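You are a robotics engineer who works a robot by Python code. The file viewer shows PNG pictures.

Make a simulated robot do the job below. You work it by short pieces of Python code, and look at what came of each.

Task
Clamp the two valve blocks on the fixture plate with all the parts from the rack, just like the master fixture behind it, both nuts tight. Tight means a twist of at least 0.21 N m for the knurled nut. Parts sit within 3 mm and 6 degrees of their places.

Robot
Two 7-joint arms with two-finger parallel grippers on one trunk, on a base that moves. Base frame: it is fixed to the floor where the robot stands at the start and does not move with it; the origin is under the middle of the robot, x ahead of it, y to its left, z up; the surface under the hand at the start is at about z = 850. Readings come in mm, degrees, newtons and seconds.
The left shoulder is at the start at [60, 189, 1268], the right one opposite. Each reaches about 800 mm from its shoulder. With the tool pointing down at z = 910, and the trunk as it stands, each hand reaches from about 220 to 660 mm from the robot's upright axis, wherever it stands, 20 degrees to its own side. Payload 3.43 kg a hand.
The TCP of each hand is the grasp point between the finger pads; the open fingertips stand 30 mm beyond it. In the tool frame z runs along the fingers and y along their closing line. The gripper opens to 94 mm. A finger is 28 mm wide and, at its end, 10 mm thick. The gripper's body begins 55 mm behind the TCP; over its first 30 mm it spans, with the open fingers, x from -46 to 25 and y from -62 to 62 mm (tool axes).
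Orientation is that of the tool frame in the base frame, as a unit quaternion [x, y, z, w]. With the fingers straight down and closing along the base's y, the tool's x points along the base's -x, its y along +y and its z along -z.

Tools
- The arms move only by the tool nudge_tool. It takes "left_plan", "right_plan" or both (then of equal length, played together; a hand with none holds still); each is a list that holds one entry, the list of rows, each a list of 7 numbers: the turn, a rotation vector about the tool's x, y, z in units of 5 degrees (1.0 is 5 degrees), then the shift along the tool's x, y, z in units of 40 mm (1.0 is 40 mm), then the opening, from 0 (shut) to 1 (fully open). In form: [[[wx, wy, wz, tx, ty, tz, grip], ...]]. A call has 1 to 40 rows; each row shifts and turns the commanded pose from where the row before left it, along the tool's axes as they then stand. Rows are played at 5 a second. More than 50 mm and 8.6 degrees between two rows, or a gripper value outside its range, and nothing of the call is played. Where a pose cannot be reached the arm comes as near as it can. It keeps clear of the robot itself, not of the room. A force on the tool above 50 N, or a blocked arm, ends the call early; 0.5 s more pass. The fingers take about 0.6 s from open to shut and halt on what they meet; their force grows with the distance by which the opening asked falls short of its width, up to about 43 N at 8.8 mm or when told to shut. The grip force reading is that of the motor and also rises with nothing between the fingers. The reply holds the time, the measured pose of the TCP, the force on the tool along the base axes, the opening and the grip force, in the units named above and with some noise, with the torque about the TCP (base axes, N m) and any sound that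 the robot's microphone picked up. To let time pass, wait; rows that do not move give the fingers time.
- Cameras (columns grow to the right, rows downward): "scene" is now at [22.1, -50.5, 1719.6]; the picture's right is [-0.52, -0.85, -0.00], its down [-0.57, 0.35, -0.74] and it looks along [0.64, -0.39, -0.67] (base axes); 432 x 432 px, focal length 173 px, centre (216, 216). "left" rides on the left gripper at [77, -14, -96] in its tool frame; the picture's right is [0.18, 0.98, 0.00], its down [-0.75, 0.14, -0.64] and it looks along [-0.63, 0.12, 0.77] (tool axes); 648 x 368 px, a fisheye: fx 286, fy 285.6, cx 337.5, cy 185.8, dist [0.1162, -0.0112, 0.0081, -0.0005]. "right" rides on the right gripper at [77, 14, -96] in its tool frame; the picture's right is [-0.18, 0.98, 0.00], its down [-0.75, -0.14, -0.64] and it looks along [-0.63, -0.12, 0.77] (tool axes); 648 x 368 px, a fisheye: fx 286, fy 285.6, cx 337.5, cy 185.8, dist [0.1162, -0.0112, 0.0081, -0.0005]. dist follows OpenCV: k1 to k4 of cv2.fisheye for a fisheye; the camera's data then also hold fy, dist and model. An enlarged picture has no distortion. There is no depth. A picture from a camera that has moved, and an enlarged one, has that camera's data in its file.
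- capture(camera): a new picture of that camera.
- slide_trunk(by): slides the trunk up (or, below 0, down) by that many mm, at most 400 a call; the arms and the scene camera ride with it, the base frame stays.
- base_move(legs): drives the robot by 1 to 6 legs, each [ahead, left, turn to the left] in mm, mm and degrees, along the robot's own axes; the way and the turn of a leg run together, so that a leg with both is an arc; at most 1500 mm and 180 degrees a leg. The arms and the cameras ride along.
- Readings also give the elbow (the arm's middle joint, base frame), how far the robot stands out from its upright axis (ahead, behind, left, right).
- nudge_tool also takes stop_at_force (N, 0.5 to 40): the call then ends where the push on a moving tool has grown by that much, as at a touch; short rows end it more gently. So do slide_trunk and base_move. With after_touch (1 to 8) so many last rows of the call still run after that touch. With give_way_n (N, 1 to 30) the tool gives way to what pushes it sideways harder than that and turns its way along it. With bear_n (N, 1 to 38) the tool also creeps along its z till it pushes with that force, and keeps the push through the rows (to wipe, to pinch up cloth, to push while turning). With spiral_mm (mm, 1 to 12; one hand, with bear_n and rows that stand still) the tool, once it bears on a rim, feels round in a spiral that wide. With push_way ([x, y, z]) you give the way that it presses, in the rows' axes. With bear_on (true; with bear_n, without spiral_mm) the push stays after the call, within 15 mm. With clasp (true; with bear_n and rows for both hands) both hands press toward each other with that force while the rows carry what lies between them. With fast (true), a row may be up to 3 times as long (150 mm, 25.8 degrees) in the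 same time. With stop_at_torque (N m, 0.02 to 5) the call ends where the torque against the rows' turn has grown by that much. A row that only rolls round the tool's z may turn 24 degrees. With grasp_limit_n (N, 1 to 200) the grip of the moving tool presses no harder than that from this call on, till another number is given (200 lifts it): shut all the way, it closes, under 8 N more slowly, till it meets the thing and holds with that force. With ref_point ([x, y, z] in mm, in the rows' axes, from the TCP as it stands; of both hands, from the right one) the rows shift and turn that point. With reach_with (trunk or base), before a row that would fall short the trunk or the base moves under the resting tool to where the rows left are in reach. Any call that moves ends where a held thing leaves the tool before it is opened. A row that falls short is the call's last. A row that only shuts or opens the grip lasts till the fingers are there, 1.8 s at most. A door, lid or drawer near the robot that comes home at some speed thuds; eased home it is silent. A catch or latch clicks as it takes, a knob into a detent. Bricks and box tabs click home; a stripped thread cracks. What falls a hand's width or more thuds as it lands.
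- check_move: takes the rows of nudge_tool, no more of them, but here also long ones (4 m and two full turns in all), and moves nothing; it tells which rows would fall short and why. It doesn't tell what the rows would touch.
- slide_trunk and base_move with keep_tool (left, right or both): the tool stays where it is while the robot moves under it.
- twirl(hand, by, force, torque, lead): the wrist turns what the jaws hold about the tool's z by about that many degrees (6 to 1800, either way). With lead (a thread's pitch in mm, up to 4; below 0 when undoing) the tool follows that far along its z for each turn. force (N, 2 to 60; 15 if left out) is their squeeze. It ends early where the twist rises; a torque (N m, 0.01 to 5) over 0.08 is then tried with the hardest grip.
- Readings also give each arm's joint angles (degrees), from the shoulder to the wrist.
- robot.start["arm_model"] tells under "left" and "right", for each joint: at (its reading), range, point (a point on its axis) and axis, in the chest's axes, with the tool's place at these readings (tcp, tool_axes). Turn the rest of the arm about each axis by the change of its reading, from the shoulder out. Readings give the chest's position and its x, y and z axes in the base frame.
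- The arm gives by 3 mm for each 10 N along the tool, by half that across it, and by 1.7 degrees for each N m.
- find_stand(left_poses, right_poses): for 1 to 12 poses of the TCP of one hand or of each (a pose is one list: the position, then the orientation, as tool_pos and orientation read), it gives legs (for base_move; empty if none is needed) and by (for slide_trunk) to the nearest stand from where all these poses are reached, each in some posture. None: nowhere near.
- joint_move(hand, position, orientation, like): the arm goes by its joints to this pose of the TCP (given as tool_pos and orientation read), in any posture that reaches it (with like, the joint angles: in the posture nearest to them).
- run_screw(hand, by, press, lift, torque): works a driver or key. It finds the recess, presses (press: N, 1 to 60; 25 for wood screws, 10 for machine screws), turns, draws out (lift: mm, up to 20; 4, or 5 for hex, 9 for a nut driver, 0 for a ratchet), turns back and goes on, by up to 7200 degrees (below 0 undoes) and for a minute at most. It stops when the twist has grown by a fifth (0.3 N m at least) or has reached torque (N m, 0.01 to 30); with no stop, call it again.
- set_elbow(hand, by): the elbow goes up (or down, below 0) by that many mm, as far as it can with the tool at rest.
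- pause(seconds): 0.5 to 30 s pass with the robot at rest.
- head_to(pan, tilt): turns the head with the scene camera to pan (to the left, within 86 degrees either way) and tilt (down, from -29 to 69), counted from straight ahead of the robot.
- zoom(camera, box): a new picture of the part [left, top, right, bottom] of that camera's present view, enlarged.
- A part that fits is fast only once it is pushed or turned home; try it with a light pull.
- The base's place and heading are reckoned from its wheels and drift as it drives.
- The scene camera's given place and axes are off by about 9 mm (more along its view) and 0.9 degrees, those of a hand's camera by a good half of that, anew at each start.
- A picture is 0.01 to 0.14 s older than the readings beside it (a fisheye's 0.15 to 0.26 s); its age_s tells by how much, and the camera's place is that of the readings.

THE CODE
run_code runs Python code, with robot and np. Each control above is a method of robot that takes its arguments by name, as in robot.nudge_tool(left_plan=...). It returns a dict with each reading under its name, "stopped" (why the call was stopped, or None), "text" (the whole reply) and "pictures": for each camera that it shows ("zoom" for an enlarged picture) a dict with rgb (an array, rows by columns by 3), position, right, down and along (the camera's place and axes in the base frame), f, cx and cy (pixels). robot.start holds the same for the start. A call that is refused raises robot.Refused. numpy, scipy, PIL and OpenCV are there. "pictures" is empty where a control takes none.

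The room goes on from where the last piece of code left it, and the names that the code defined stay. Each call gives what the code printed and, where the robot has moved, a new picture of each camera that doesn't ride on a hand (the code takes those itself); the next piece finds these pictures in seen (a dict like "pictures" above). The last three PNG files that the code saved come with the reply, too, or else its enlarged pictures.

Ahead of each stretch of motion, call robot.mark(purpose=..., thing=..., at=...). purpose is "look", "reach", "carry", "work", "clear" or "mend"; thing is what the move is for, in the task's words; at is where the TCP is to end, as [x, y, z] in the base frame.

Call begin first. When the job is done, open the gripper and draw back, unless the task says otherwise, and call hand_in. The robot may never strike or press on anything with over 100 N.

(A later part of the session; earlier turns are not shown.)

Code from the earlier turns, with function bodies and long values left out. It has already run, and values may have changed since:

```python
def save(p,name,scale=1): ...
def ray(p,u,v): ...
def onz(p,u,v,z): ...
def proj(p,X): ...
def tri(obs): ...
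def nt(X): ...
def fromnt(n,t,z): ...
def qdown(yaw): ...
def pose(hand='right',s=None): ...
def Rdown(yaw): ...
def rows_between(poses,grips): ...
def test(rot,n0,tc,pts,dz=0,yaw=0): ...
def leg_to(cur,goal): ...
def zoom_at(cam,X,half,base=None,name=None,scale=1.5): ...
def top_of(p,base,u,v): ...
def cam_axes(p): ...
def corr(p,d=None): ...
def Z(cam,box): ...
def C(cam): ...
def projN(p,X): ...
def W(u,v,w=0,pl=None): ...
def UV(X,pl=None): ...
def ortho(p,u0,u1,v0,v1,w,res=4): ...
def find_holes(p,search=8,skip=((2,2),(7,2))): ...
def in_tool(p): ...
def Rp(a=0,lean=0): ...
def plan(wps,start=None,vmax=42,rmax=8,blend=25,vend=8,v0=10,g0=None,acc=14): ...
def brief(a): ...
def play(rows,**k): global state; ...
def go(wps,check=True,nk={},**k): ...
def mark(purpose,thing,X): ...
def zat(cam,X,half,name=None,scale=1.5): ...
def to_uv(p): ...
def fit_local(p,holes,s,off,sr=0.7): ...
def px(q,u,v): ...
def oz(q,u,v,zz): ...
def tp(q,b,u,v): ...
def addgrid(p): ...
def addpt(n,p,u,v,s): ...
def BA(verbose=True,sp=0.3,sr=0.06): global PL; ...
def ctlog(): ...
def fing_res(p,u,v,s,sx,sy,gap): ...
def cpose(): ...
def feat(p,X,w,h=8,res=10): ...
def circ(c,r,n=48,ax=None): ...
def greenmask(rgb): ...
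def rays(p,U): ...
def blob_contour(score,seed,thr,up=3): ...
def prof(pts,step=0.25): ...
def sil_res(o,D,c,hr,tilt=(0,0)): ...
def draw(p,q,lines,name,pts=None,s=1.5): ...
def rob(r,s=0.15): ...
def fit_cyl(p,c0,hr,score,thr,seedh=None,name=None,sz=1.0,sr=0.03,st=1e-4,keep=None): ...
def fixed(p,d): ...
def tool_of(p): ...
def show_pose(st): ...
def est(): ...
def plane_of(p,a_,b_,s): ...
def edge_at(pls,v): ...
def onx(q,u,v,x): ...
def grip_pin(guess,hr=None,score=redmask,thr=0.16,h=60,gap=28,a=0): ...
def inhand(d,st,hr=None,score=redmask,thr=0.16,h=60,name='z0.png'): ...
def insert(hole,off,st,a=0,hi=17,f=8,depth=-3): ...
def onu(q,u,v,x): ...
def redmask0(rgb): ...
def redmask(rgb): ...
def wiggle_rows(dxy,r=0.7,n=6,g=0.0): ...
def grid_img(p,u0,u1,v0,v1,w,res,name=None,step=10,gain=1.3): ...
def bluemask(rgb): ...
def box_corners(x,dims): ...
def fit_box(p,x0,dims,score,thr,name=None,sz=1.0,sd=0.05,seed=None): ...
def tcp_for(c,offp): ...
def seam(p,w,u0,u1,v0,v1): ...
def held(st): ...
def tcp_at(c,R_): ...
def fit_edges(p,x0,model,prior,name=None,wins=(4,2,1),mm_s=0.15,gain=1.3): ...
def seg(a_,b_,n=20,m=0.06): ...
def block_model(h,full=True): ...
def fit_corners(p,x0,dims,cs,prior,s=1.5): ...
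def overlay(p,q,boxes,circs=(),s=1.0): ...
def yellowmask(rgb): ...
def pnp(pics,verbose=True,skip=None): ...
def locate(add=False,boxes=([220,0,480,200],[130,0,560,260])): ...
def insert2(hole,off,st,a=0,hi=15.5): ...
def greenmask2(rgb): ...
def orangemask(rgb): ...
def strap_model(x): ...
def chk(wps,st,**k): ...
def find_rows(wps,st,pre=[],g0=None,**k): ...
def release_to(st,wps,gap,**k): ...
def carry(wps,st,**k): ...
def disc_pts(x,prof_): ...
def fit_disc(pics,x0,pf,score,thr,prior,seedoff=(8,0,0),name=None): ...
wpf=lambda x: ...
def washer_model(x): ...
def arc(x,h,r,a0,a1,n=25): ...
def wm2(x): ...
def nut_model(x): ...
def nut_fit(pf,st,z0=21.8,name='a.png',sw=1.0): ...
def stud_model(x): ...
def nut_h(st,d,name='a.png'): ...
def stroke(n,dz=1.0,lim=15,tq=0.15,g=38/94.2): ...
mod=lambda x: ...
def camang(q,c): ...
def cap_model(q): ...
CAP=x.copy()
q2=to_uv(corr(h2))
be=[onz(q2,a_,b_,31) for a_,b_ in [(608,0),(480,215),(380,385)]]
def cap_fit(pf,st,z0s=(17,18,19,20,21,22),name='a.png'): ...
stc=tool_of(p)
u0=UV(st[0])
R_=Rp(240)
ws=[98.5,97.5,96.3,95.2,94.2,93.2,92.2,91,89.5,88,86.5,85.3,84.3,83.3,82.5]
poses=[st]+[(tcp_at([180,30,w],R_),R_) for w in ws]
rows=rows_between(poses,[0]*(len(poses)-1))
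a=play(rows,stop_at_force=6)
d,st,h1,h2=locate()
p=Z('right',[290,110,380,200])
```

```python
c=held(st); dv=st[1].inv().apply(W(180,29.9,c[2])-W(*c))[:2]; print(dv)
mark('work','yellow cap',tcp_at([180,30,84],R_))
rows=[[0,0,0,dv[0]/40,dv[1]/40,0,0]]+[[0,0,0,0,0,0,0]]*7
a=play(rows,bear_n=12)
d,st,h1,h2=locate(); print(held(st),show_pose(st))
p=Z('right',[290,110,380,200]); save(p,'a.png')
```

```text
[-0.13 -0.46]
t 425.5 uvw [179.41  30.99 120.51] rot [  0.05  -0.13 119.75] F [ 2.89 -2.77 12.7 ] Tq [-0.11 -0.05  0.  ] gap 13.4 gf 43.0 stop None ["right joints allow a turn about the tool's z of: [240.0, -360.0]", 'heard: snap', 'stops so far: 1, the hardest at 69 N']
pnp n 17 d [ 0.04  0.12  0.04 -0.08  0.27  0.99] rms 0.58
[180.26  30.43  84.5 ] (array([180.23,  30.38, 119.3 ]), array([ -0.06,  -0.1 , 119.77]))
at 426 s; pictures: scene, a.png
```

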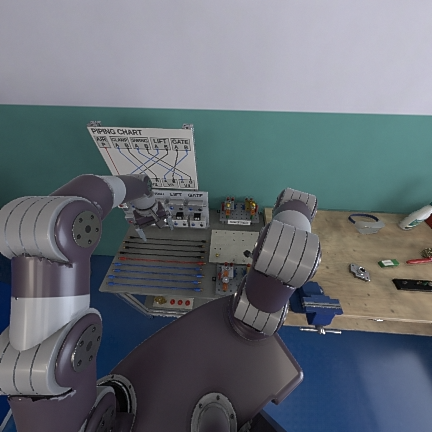

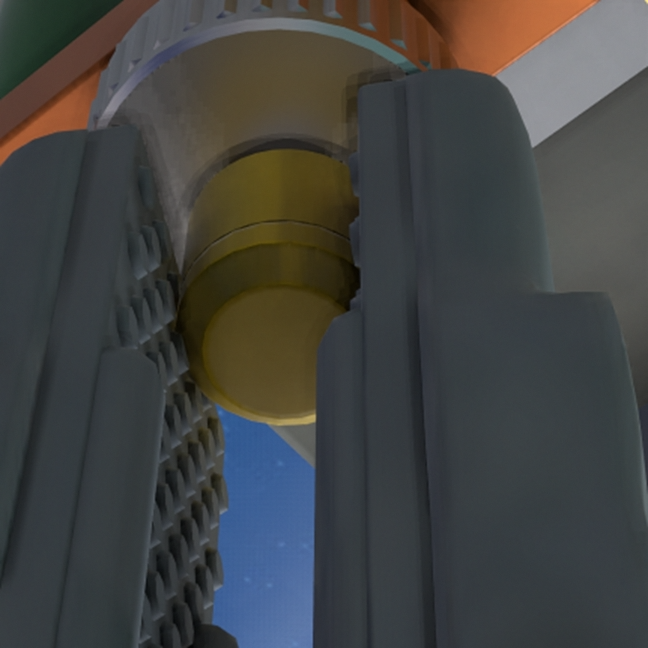

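```python
u0=UV(st[0])
mark('clear','yellow cap',W(u0[0],u0[1],150))
pre=[[0,0,0,0,0,-3.5/40,0],[0,0,0,0,0,0,27/94.2]]
wps=[(W(u0[0],u0[1],165),Rp(250),28),(W(-19,184,120),Rp(355),28),(W(-19,184,64),Rp(360),28)]
rows=find_rows(wps,st,pre,27/94.2,vend=5)
mark('reach','yellow cap',W(-19,184,64))
a=play(rows); print(a['right_joint angles'])
print(show_pose(est()))
p0=Z('right',[260,70,390,200]); save(p0,'a.png')
zat('scene',W(180,40,70),16,'b.png')
```

```text
42 8.4 right hand would fall short: row 15, 16, 17 (row 15: the arm can't take that pose from this posture; short by 7.0 mm and 3.0 degre
t 432.2 uvw [-17.83 183.98  64.71] rot [-0.04  0.11  0.25] F [ 0.21 -0.35  0.3 ] Tq [-0.01  0.    0.  ] gap 27.6 gf 0.1 stop None ["right joints allow a turn about the tool's z of: [160.0, -190.0]", 'stops so far: 1, the hardest at 69 N']
[16.5, 74.2, 1.5, 100.1, 0.3, 4.1, 17.2]
(array([-18.58, 184.32,  64.99]), array([-0.06,  0.09,  0.2 ]))
at 432 s; pictures: scene, a.png, b.png
```

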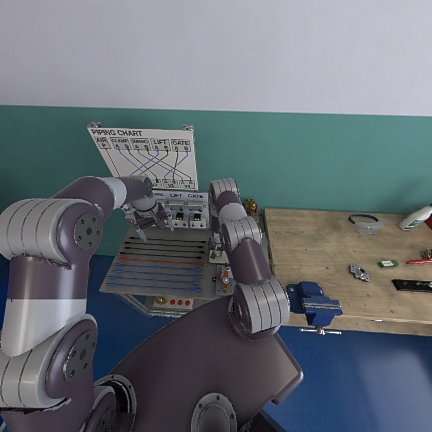

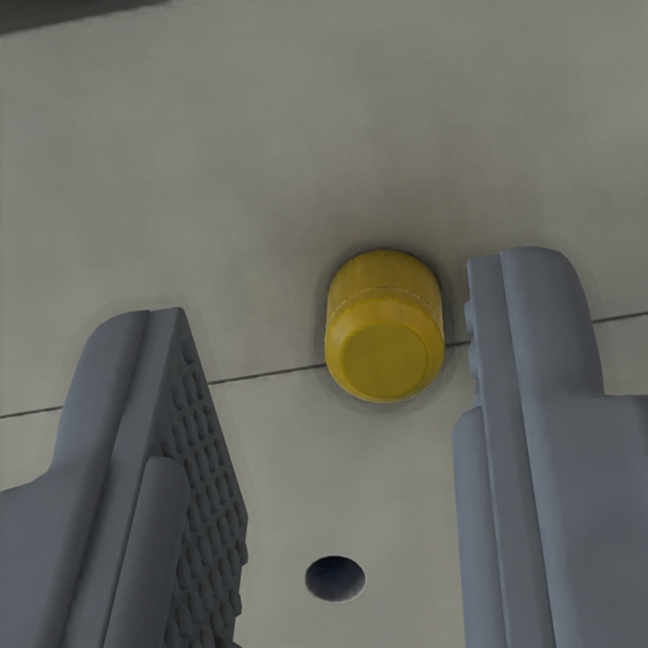

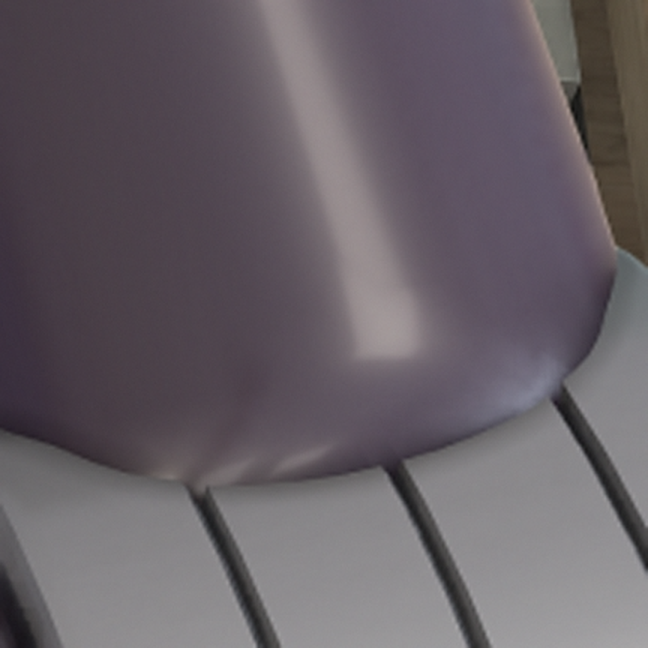

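```python
p=Z('right',[310,110,366,166]); stc=tool_of(p); q=to_uv(corr(p)); print(show_pose(stc))
c=onz(to_uv(corr(p0)),385,359,14.5)
x,m,fr=fit_edges(p,np.r_[c,CAP[3:]*[0,0,1,1,1,1]],cap_model(q),[2,2,1.0,.003,.003,.02,.05,.05,.1],name='a.png',wins=(0.5,0.3),mm_s=0.08); print(x,m,fr,stc[1].inv().apply(W(*x[:3])-stc[0]))
assert m<0.08 and abs(x[2]-14.5)<1.6
mark('reach','yellow cap',W(x[0],x[1],34))
R_=Rp(0)
rows=plan([(W(x[0],x[1],50),R_,25),(W(x[0],x[1],34.3),R_,25)],start=stc,vmax=12,v0=6,vend=3,acc=4,blend=5)
a=play(rows+[[0,0,0,0,0,0,0]])
p=Z('right',[300,130,360,190]); stc=tool_of(p); print(show_pose(stc)); x=cap_fit(p,stc,name='b.png')
```

```text
(array([-19.33, 184.66,  65.28]), array([-0.07,  0.08,  0.15]))
[-21.54 193.37  14.21   0.    -0.     7.43  15.18   5.4    2.57] 0.033 0.98 [-8.78  2.17 51.06]
t 433.9 uvw [-22.87 194.62  36.21] rot [-0.11 -0.04 -0.26] F [-0.07  0.92 -0.9 ] Tq [ 0.03 -0.    0.02] gap 13.9 gf 43.4 stop None ["right joints allow a turn about the tool's z of: [160.0, -190.0]", 'stops so far: 1, the hardest at 69 N']
(array([-22.37, 193.53,  36.69]), array([-0.17, -0.17, -0.22]))
(array([-22.2 , 193.56,  14.43,   0.  ,   0.01]), 0.059, 0.98) [ 0.04 -0.24 22.26]
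at 434 s; pictures: scene, a.png, b.png
```

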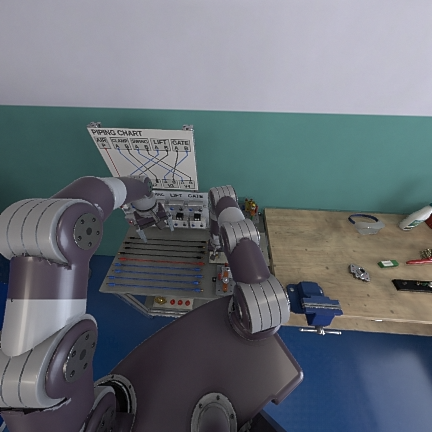

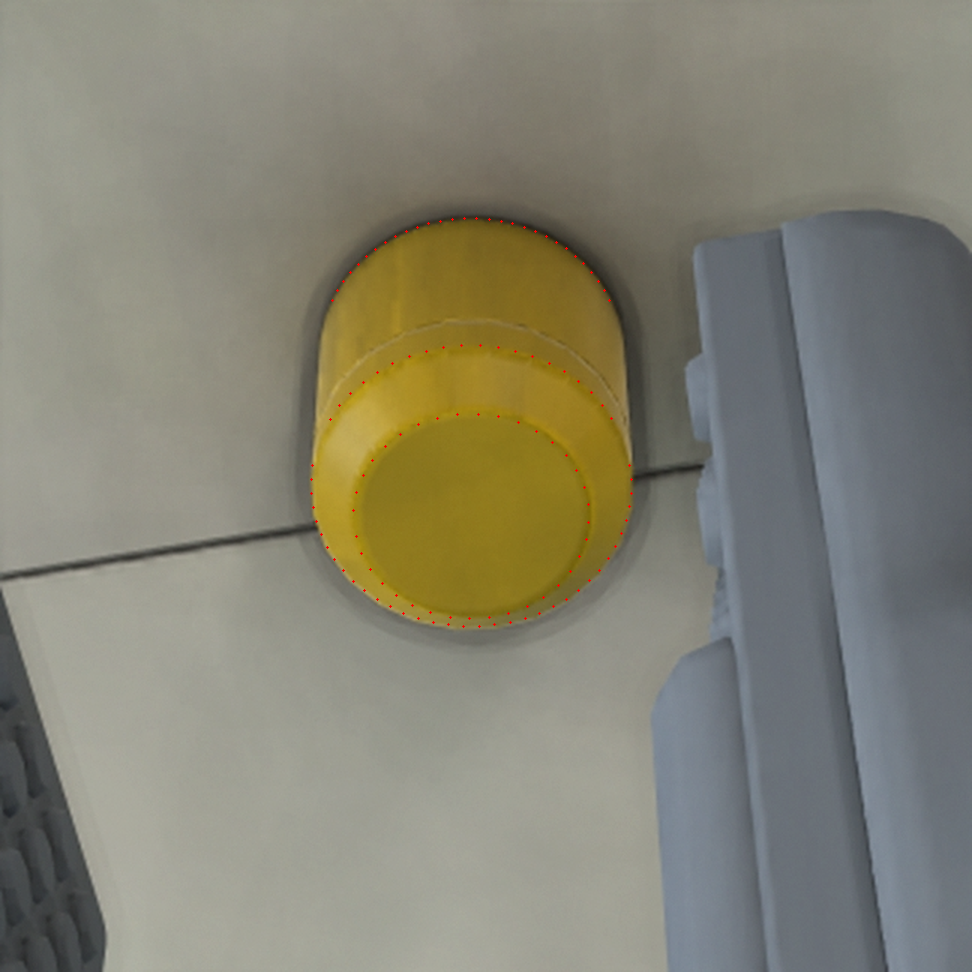

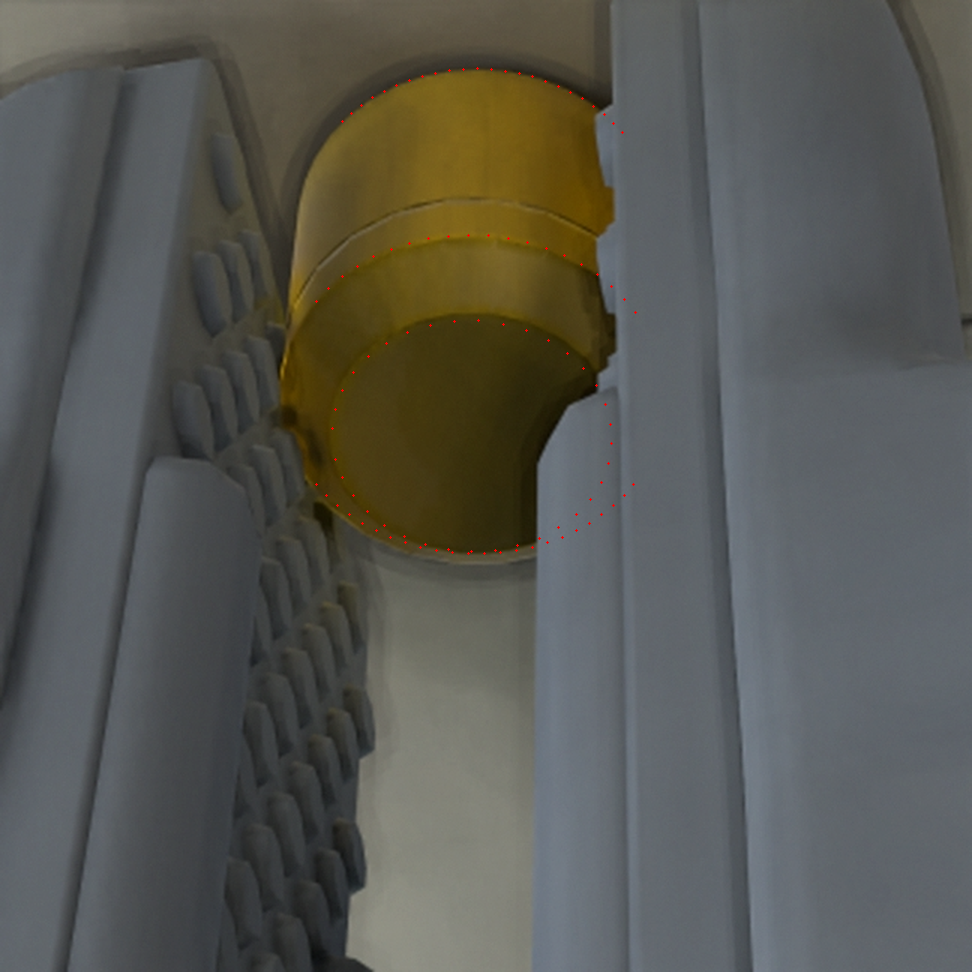

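```python
ot=np.array([0.35,0.1,37.0])
st=est(); u0=UV(st[0]); R_=Rp(0)
mark('carry','yellow cap',W(30,30,125))
a=carry([(W(u0[0],u0[1],120),R_,0),(W(30,30,152),R_,0),(W(30,30,126),R_,0)],st,vend=4); print(a['right_joint angles'])
d,st,h1,h2=locate(); print(held(st),show_pose(st))
save(Z('right',[270,90,400,220]),'b.png')
```

```text
t 436.4 uvw [ 29.42  28.4  125.21] rot [-0.24  0.27  0.36] F [-0.07 -0.07 -0.7 ] Tq [0.03 0.03 0.02] gap 13.9 gf 43.2 stop None ["right joints allow a turn about the tool's z of: [150.0, -190.0]", 'stops so far: 1, the hardest at 69 N']
[16.4, 55.4, 19.3, 130.9, -0.4, -25.6, 18.0]
pnp n 22 d [-0.    0.12 -0.   -0.84 -0.37  1.16] rms 0.5
[29.33 27.66 86.88] (array([ 29.62,  28.17, 123.87]), array([-0.28,  0.25,  0.21]))
at 436 s; pictures: scene, b.png
```

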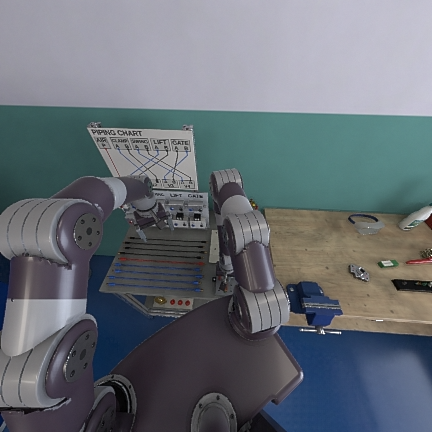

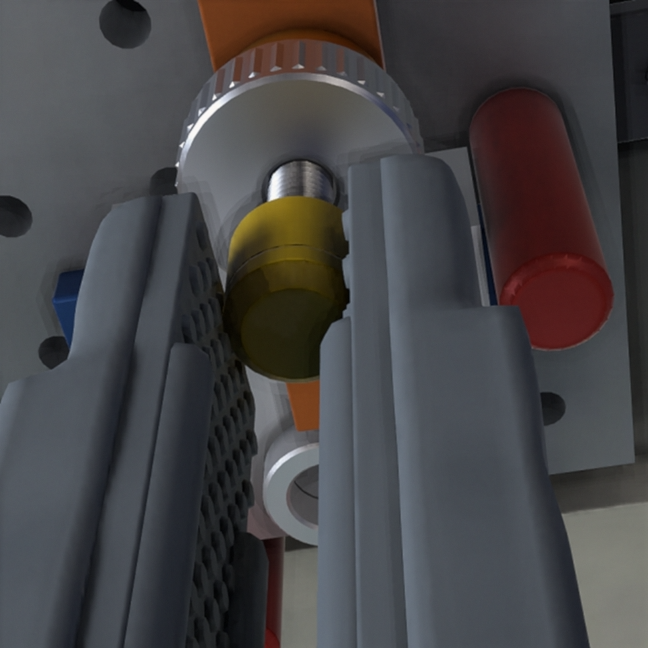

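```python
mark('carry','yellow cap',tcp_at([30,30,80],R_))
ws=[86.5,85.7,84.7,83.6,82.5,81.4,80.3,79.2,78]
poses=[st]+[(tcp_at([30,30,w],R_),R_) for w in ws]
rows=rows_between(poses,[0]*(len(poses)-1))
a=play(rows,stop_at_force=4)
d,st,h1,h2=locate(); print(held(st),show_pose(st))
p=Z('right',[290,110,380,200]); save(p,'a.png')
```

```text
t 438.7 uvw [ 32.34  32.27 118.81] rot [ 0.18 -0.42  0.25] F [-1.06  0.08  0.7 ] Tq [0.01 0.03 0.01] gap 13.9 gf 42.9 stop stopped in row 9 (right hand): the force on the tool changed by as much as was asked; the commanded pose now lies on the row's line, as far along as the tool got ["right joints allow a turn about the tool's z of: [150.0, -180.0]", 'stops so far: 1, the hardest at 69 N', "stopped in row 9 (right hand): the force on the tool changed by as much as was asked; the commanded pose now lies on the row's line, as far along as the tool got"]
pnp n 22 d [ 0.05  0.13 -0.09  0.07 -0.96 -1.06] rms 0.53
[30.88 30.63 80.84] (array([ 30.9 ,  30.83, 117.84]), array([ 0.12, -0.24,  0.2 ]))
at 439 s; pictures: scene, a.png
```

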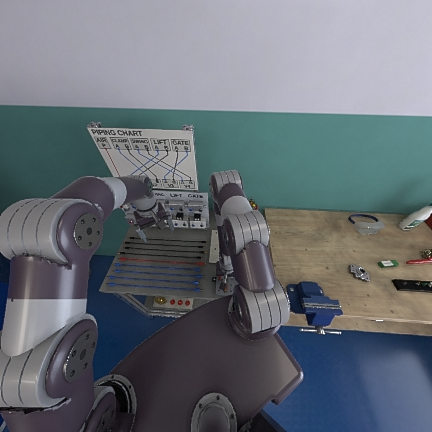

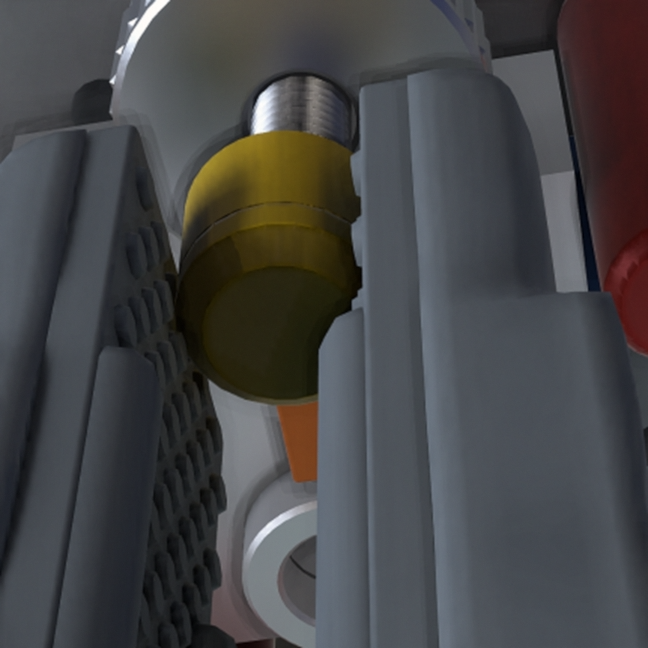

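```python
c=held(st); dv=st[1].inv().apply(W(29.9,29.95,c[2])-W(*c))[:2]; print(dv)
mark('work','yellow cap',tcp_at([30,30,72],R_))
a=play([[0,0,0,dv[0]/40,dv[1]/40,0,0]]+[[0,0,0,0,0,0,0]]*2,bear_n=3)
a=play([[0,0,0,0,0,0,0]]*8,bear_n=12)
d,st,h1,h2=locate(); print(held(st),show_pose(st))
p=Z('right',[290,110,380,200]); save(p,'a.png')
```

```text
[0.69 0.98]
t 439.4 uvw [ 32.34  31.85 118.61] rot [ 0.18 -0.42  0.25] F [-0.77  0.92  2.1 ] Tq [ 0.01  0.08 -0.01] gap 13.9 gf 43.0 stop None ["right joints allow a turn about the tool's z of: [150.0, -190.0]", 'stops so far: 1, the hardest at 69 N']
t 441.2 uvw [ 29.44  31.79 109.41] rot [ 0.39 -0.33  0.25] F [-0.2   2.19 12.  ] Tq [ 0.02  0.05 -0.01] gap 13.9 gf 42.6 stop None ["right joints allow a turn about the tool's z of: [150.0, -190.0]", 'heard: snap', 'stops so far: 1, the hardest at 69 N']
pnp n 22 d [ 0.02  0.12  0.02  0.47 -0.63 -0.37] rms 0.51
[30.41 30.21 71.72] (array([ 30.4 ,  30.32, 108.72]), array([ 0.16, -0.38,  0.24]))
at 441 s; pictures: scene, a.png
```

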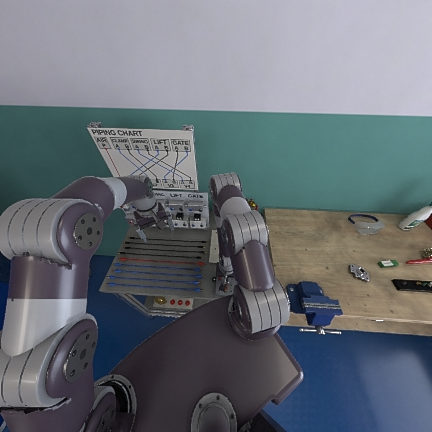

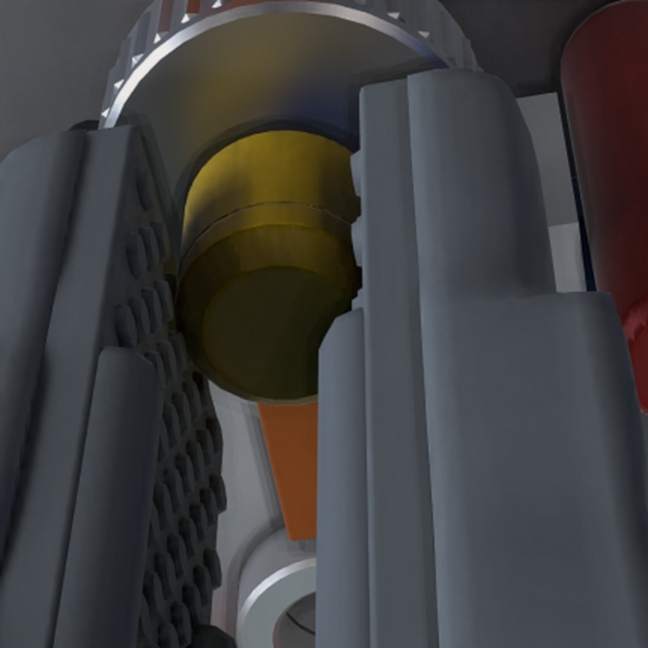

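```python
u0=UV(st[0])
mark('clear','yellow cap',W(110,120,240))
pre=[[0,0,0,0,0,-3.3/40,0],[0,0,0,0,0,0,30/94.2]]
wps=[(W(u0[0],u0[1],170),Rp(0),45),(W(110,120,240),Rp(0),94.2)]
rows=find_rows(wps,st,pre,30/94.2,vend=6)
a=play(rows); print(a['right_joint angles'])
p=C('right'); save(p,'a.png',1.5)
p=zat('right',W(105,60,40),110,'b.png')
p=Z('left',[0,0,60,130]); save(p,'c.png',1.5)
```

```text
t 443.9 uvw [109.14 121.28 239.91] rot [-0.09  0.21 -0.26] F [ 0.   0.  -1.1] Tq [-0.02  0.01  0.02] gap 92.4 gf 0.0 stop None ["right joints allow a turn about the tool's z of: [170.0, -170.0]", 'stops so far: 1, the hardest at 69 N']
[37.0, 34.3, 9.0, 129.6, -0.3, 7.1, -3.2]
at 444 s; pictures: scene, a.png, b.png, c.png
```

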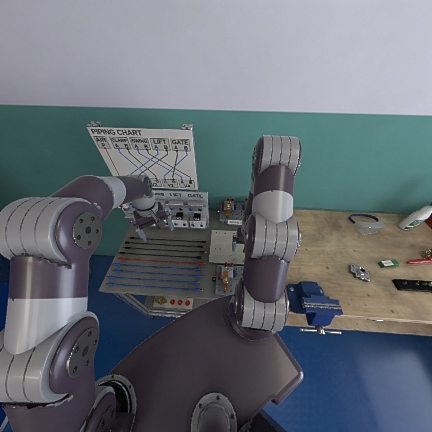

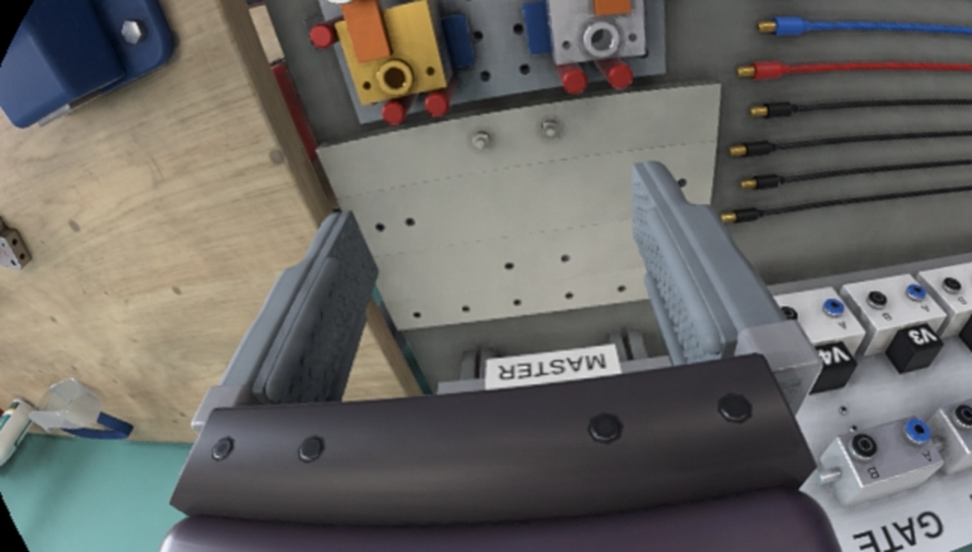

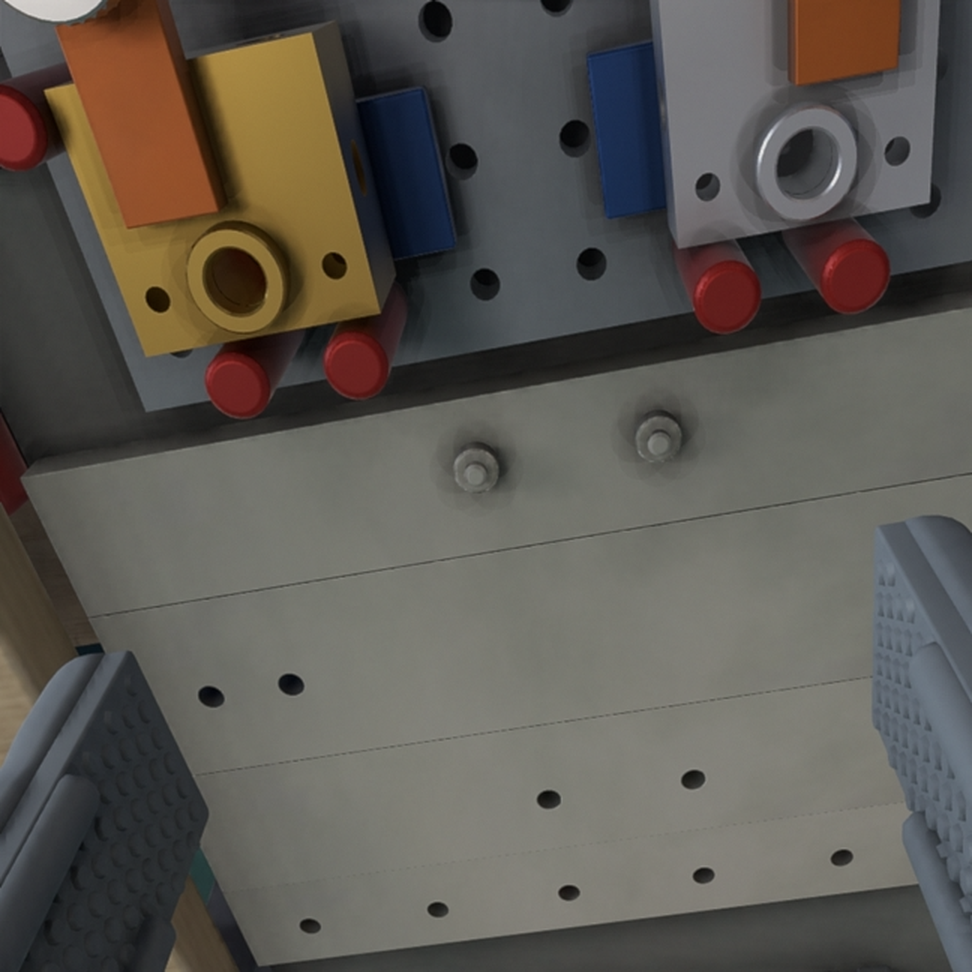

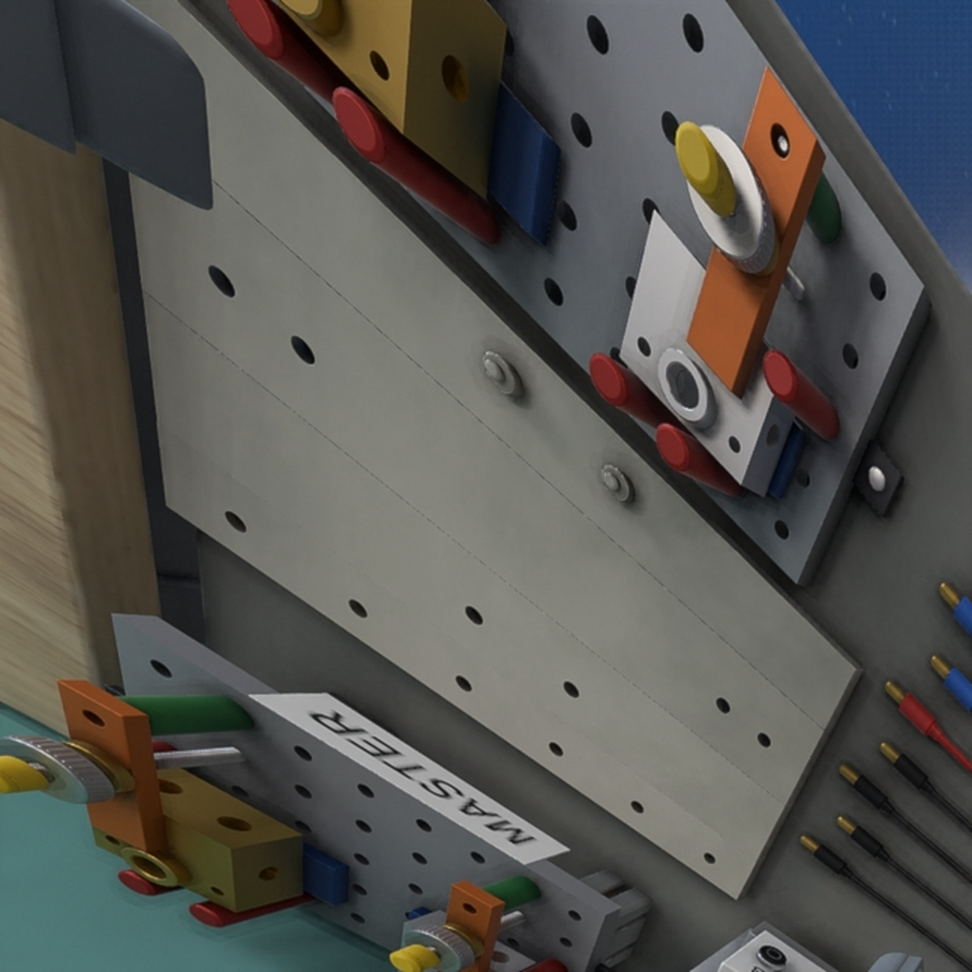

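```python
st=est()
mark('look','fixture plate',W(110,20,250))
a=play(find_rows([(W(110,20,250),Rp(0),94.2)],st,[],1.0,vend=6))
d,st,h1,h2=locate(); print(show_pose(st))
p=Z('right',[230,0,450,190]); save(p,'a.png',1.5)
pL=zat('right',W(35,55,50),45,'b.png'); pR=zat('right',W(178,55,60),45,'c.png')
```

```text
t 445.5 uvw [110.77  19.73 250.61] rot [-0.04  0.11 -0.26] F [-0.28  0.71  0.6 ] Tq [-0.02 -0.04  0.03] gap 92.4 gf 0.1 stop None ["right joints allow a turn about the tool's z of: [0.0, -330.0]", 'stops so far: 1, the hardest at 69 N']
pnp n 30 d [-0.1   0.05 -0.04 -0.31 -1.58  1.93] rms 0.67
(array([111.79,  21.04, 249.16]), array([-0.11,  0.02, -0.2 ]))
at 445 s; pictures: scene, a.png, b.png, c.png
```

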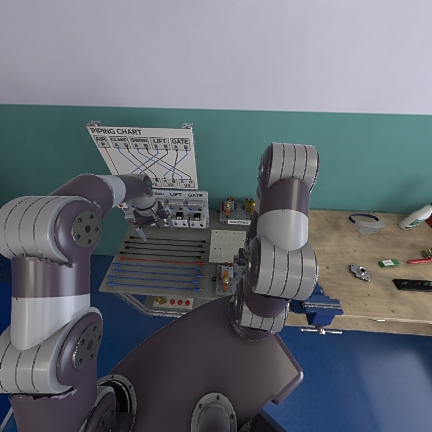

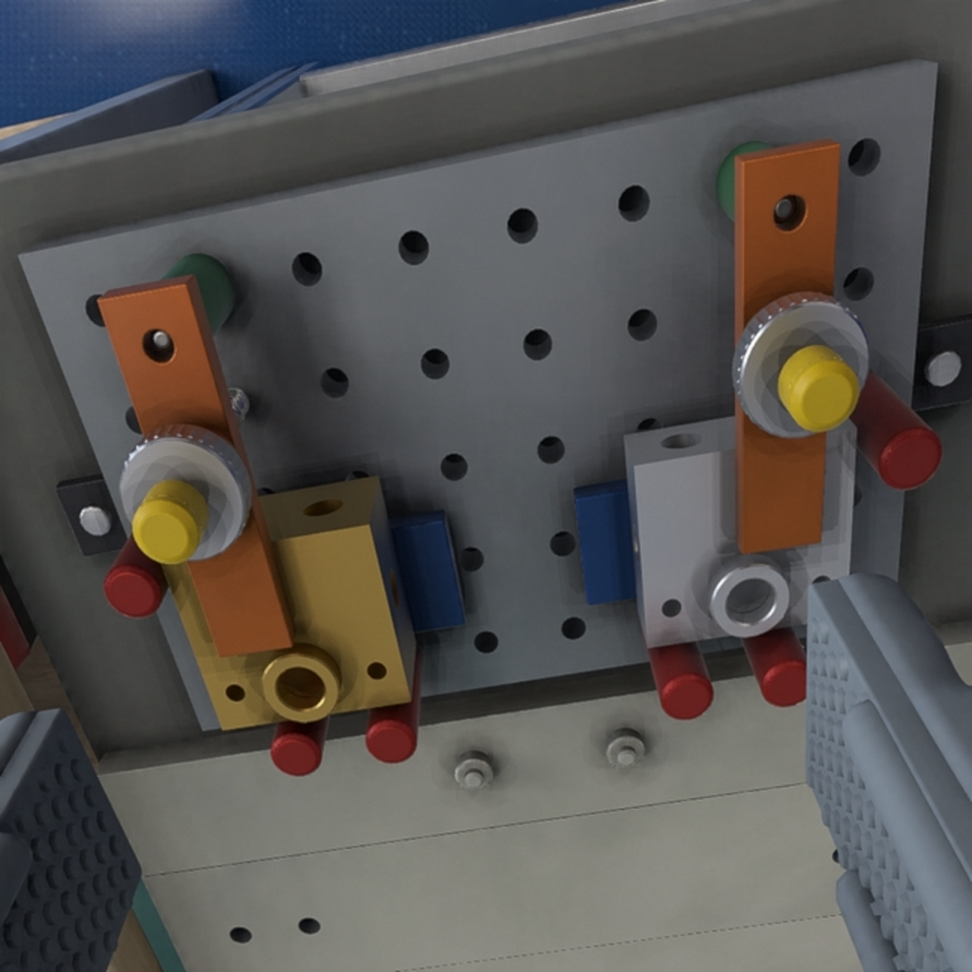

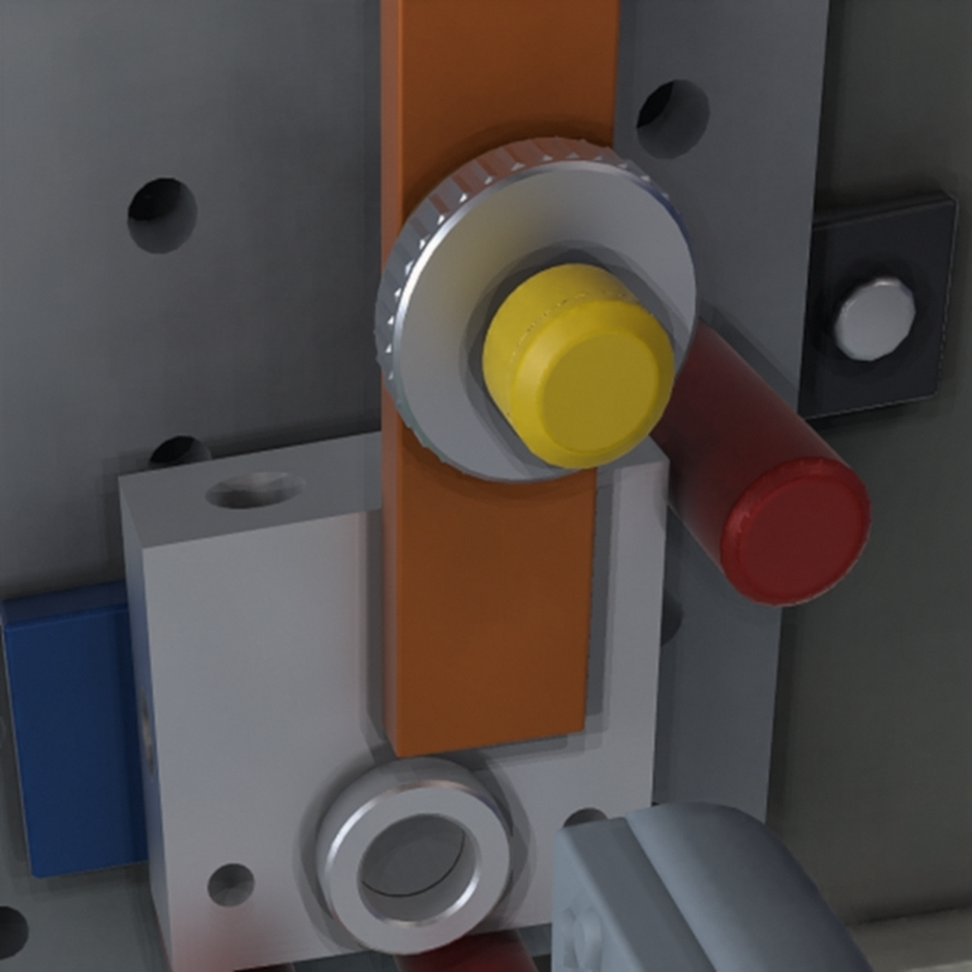

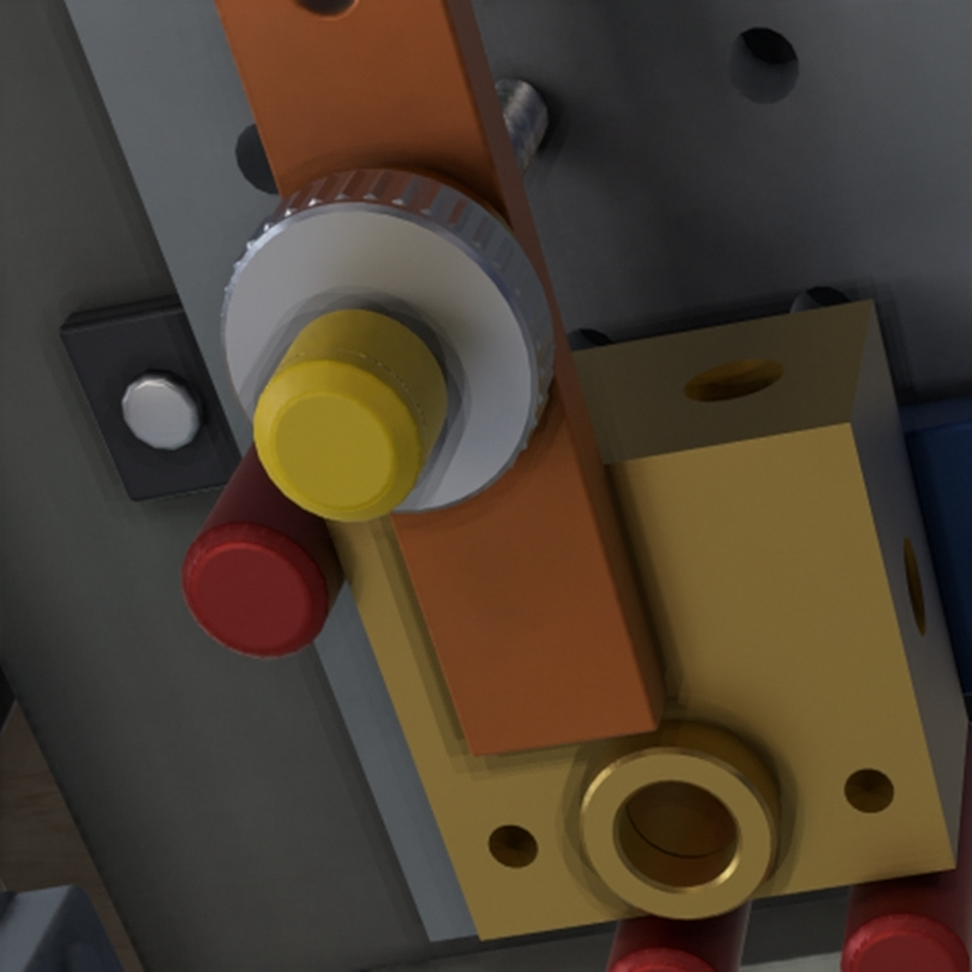

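```python
q=to_uv(corr(fixed(p,d))); s=1/1.5
def P(x,y,w,q=q): return onz(q,(x+.5)*s-.5,(y+.5)*s-.5,w)[:2].round(1)
print('left block',P(637,463,38),P(647,648,38)); print('right block',P(374,526,50),P(410,703,50),P(220,730,50))
print('left strap',P(744,157,46),P(839,144,46),P(743,553,46),P(821,545,46))
print('right strap',P(101,297,58),P(193,283,58),P(216,656,58),P(291,646,58))
print('caps',P(823,398,87),P(162,535,99))
print('pins',[P(*xy,56) for xy in [(910,459),(686,696),(782,684),(132,591),(296,754),(391,740)]])
ps=Z('scene',[215,190,265,230]); save(ps,'a.png',1.4)
ps=Z('scene',[205,255,255,305]); save(ps,'b.png',1.4)
```

```text
left block [67.7 54.9] [ 69.  111.2]
right block [140.5  55.1] [142.3 110.5] [202.1 109.7]
left strap [ 39.3 -12. ] [ 18.2 -10.8] [41.1 82. ] [19.6 83.5]
right strap [189.2 -12. ] [167.2 -11.1] [192.5  81.3] [170.5  82. ]
caps [30.5 30.1] [180.8  30.3]
pins [array([ 0.3, 59.5]), array([ 60.3, 119.1]), array([ 32.2, 119.9]), array([209.7,  59.1]), array([179.7, 118.6]), array([149.8, 118.8])]
at 445 s; pictures: a.png, b.png
```

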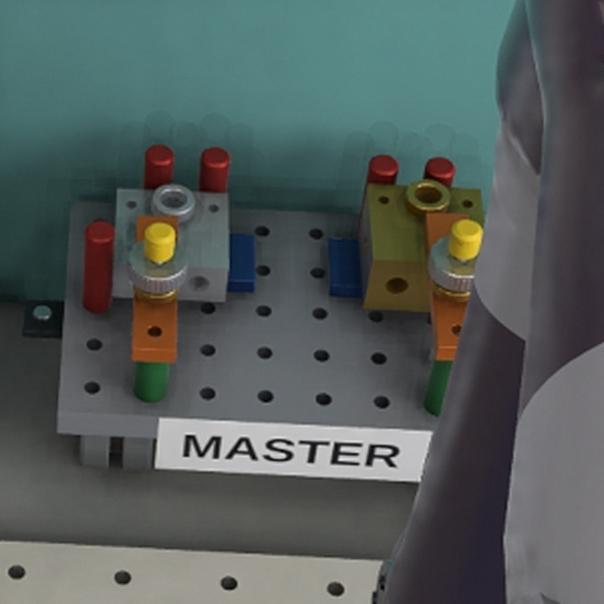

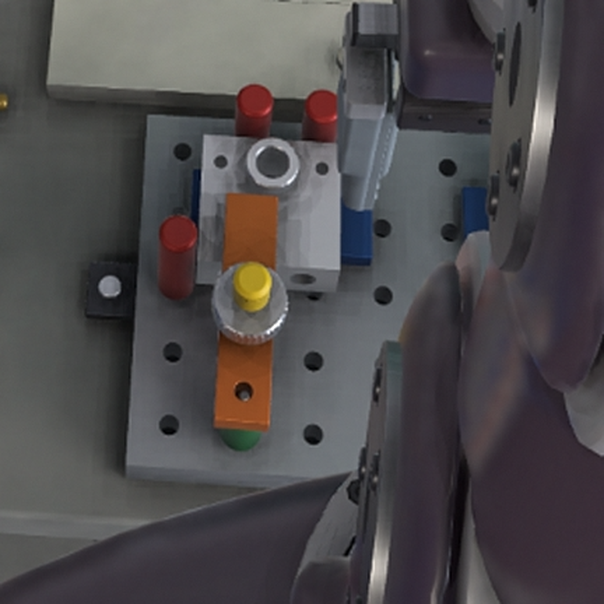

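Request:
hand_in()

```text
Handed in.
```

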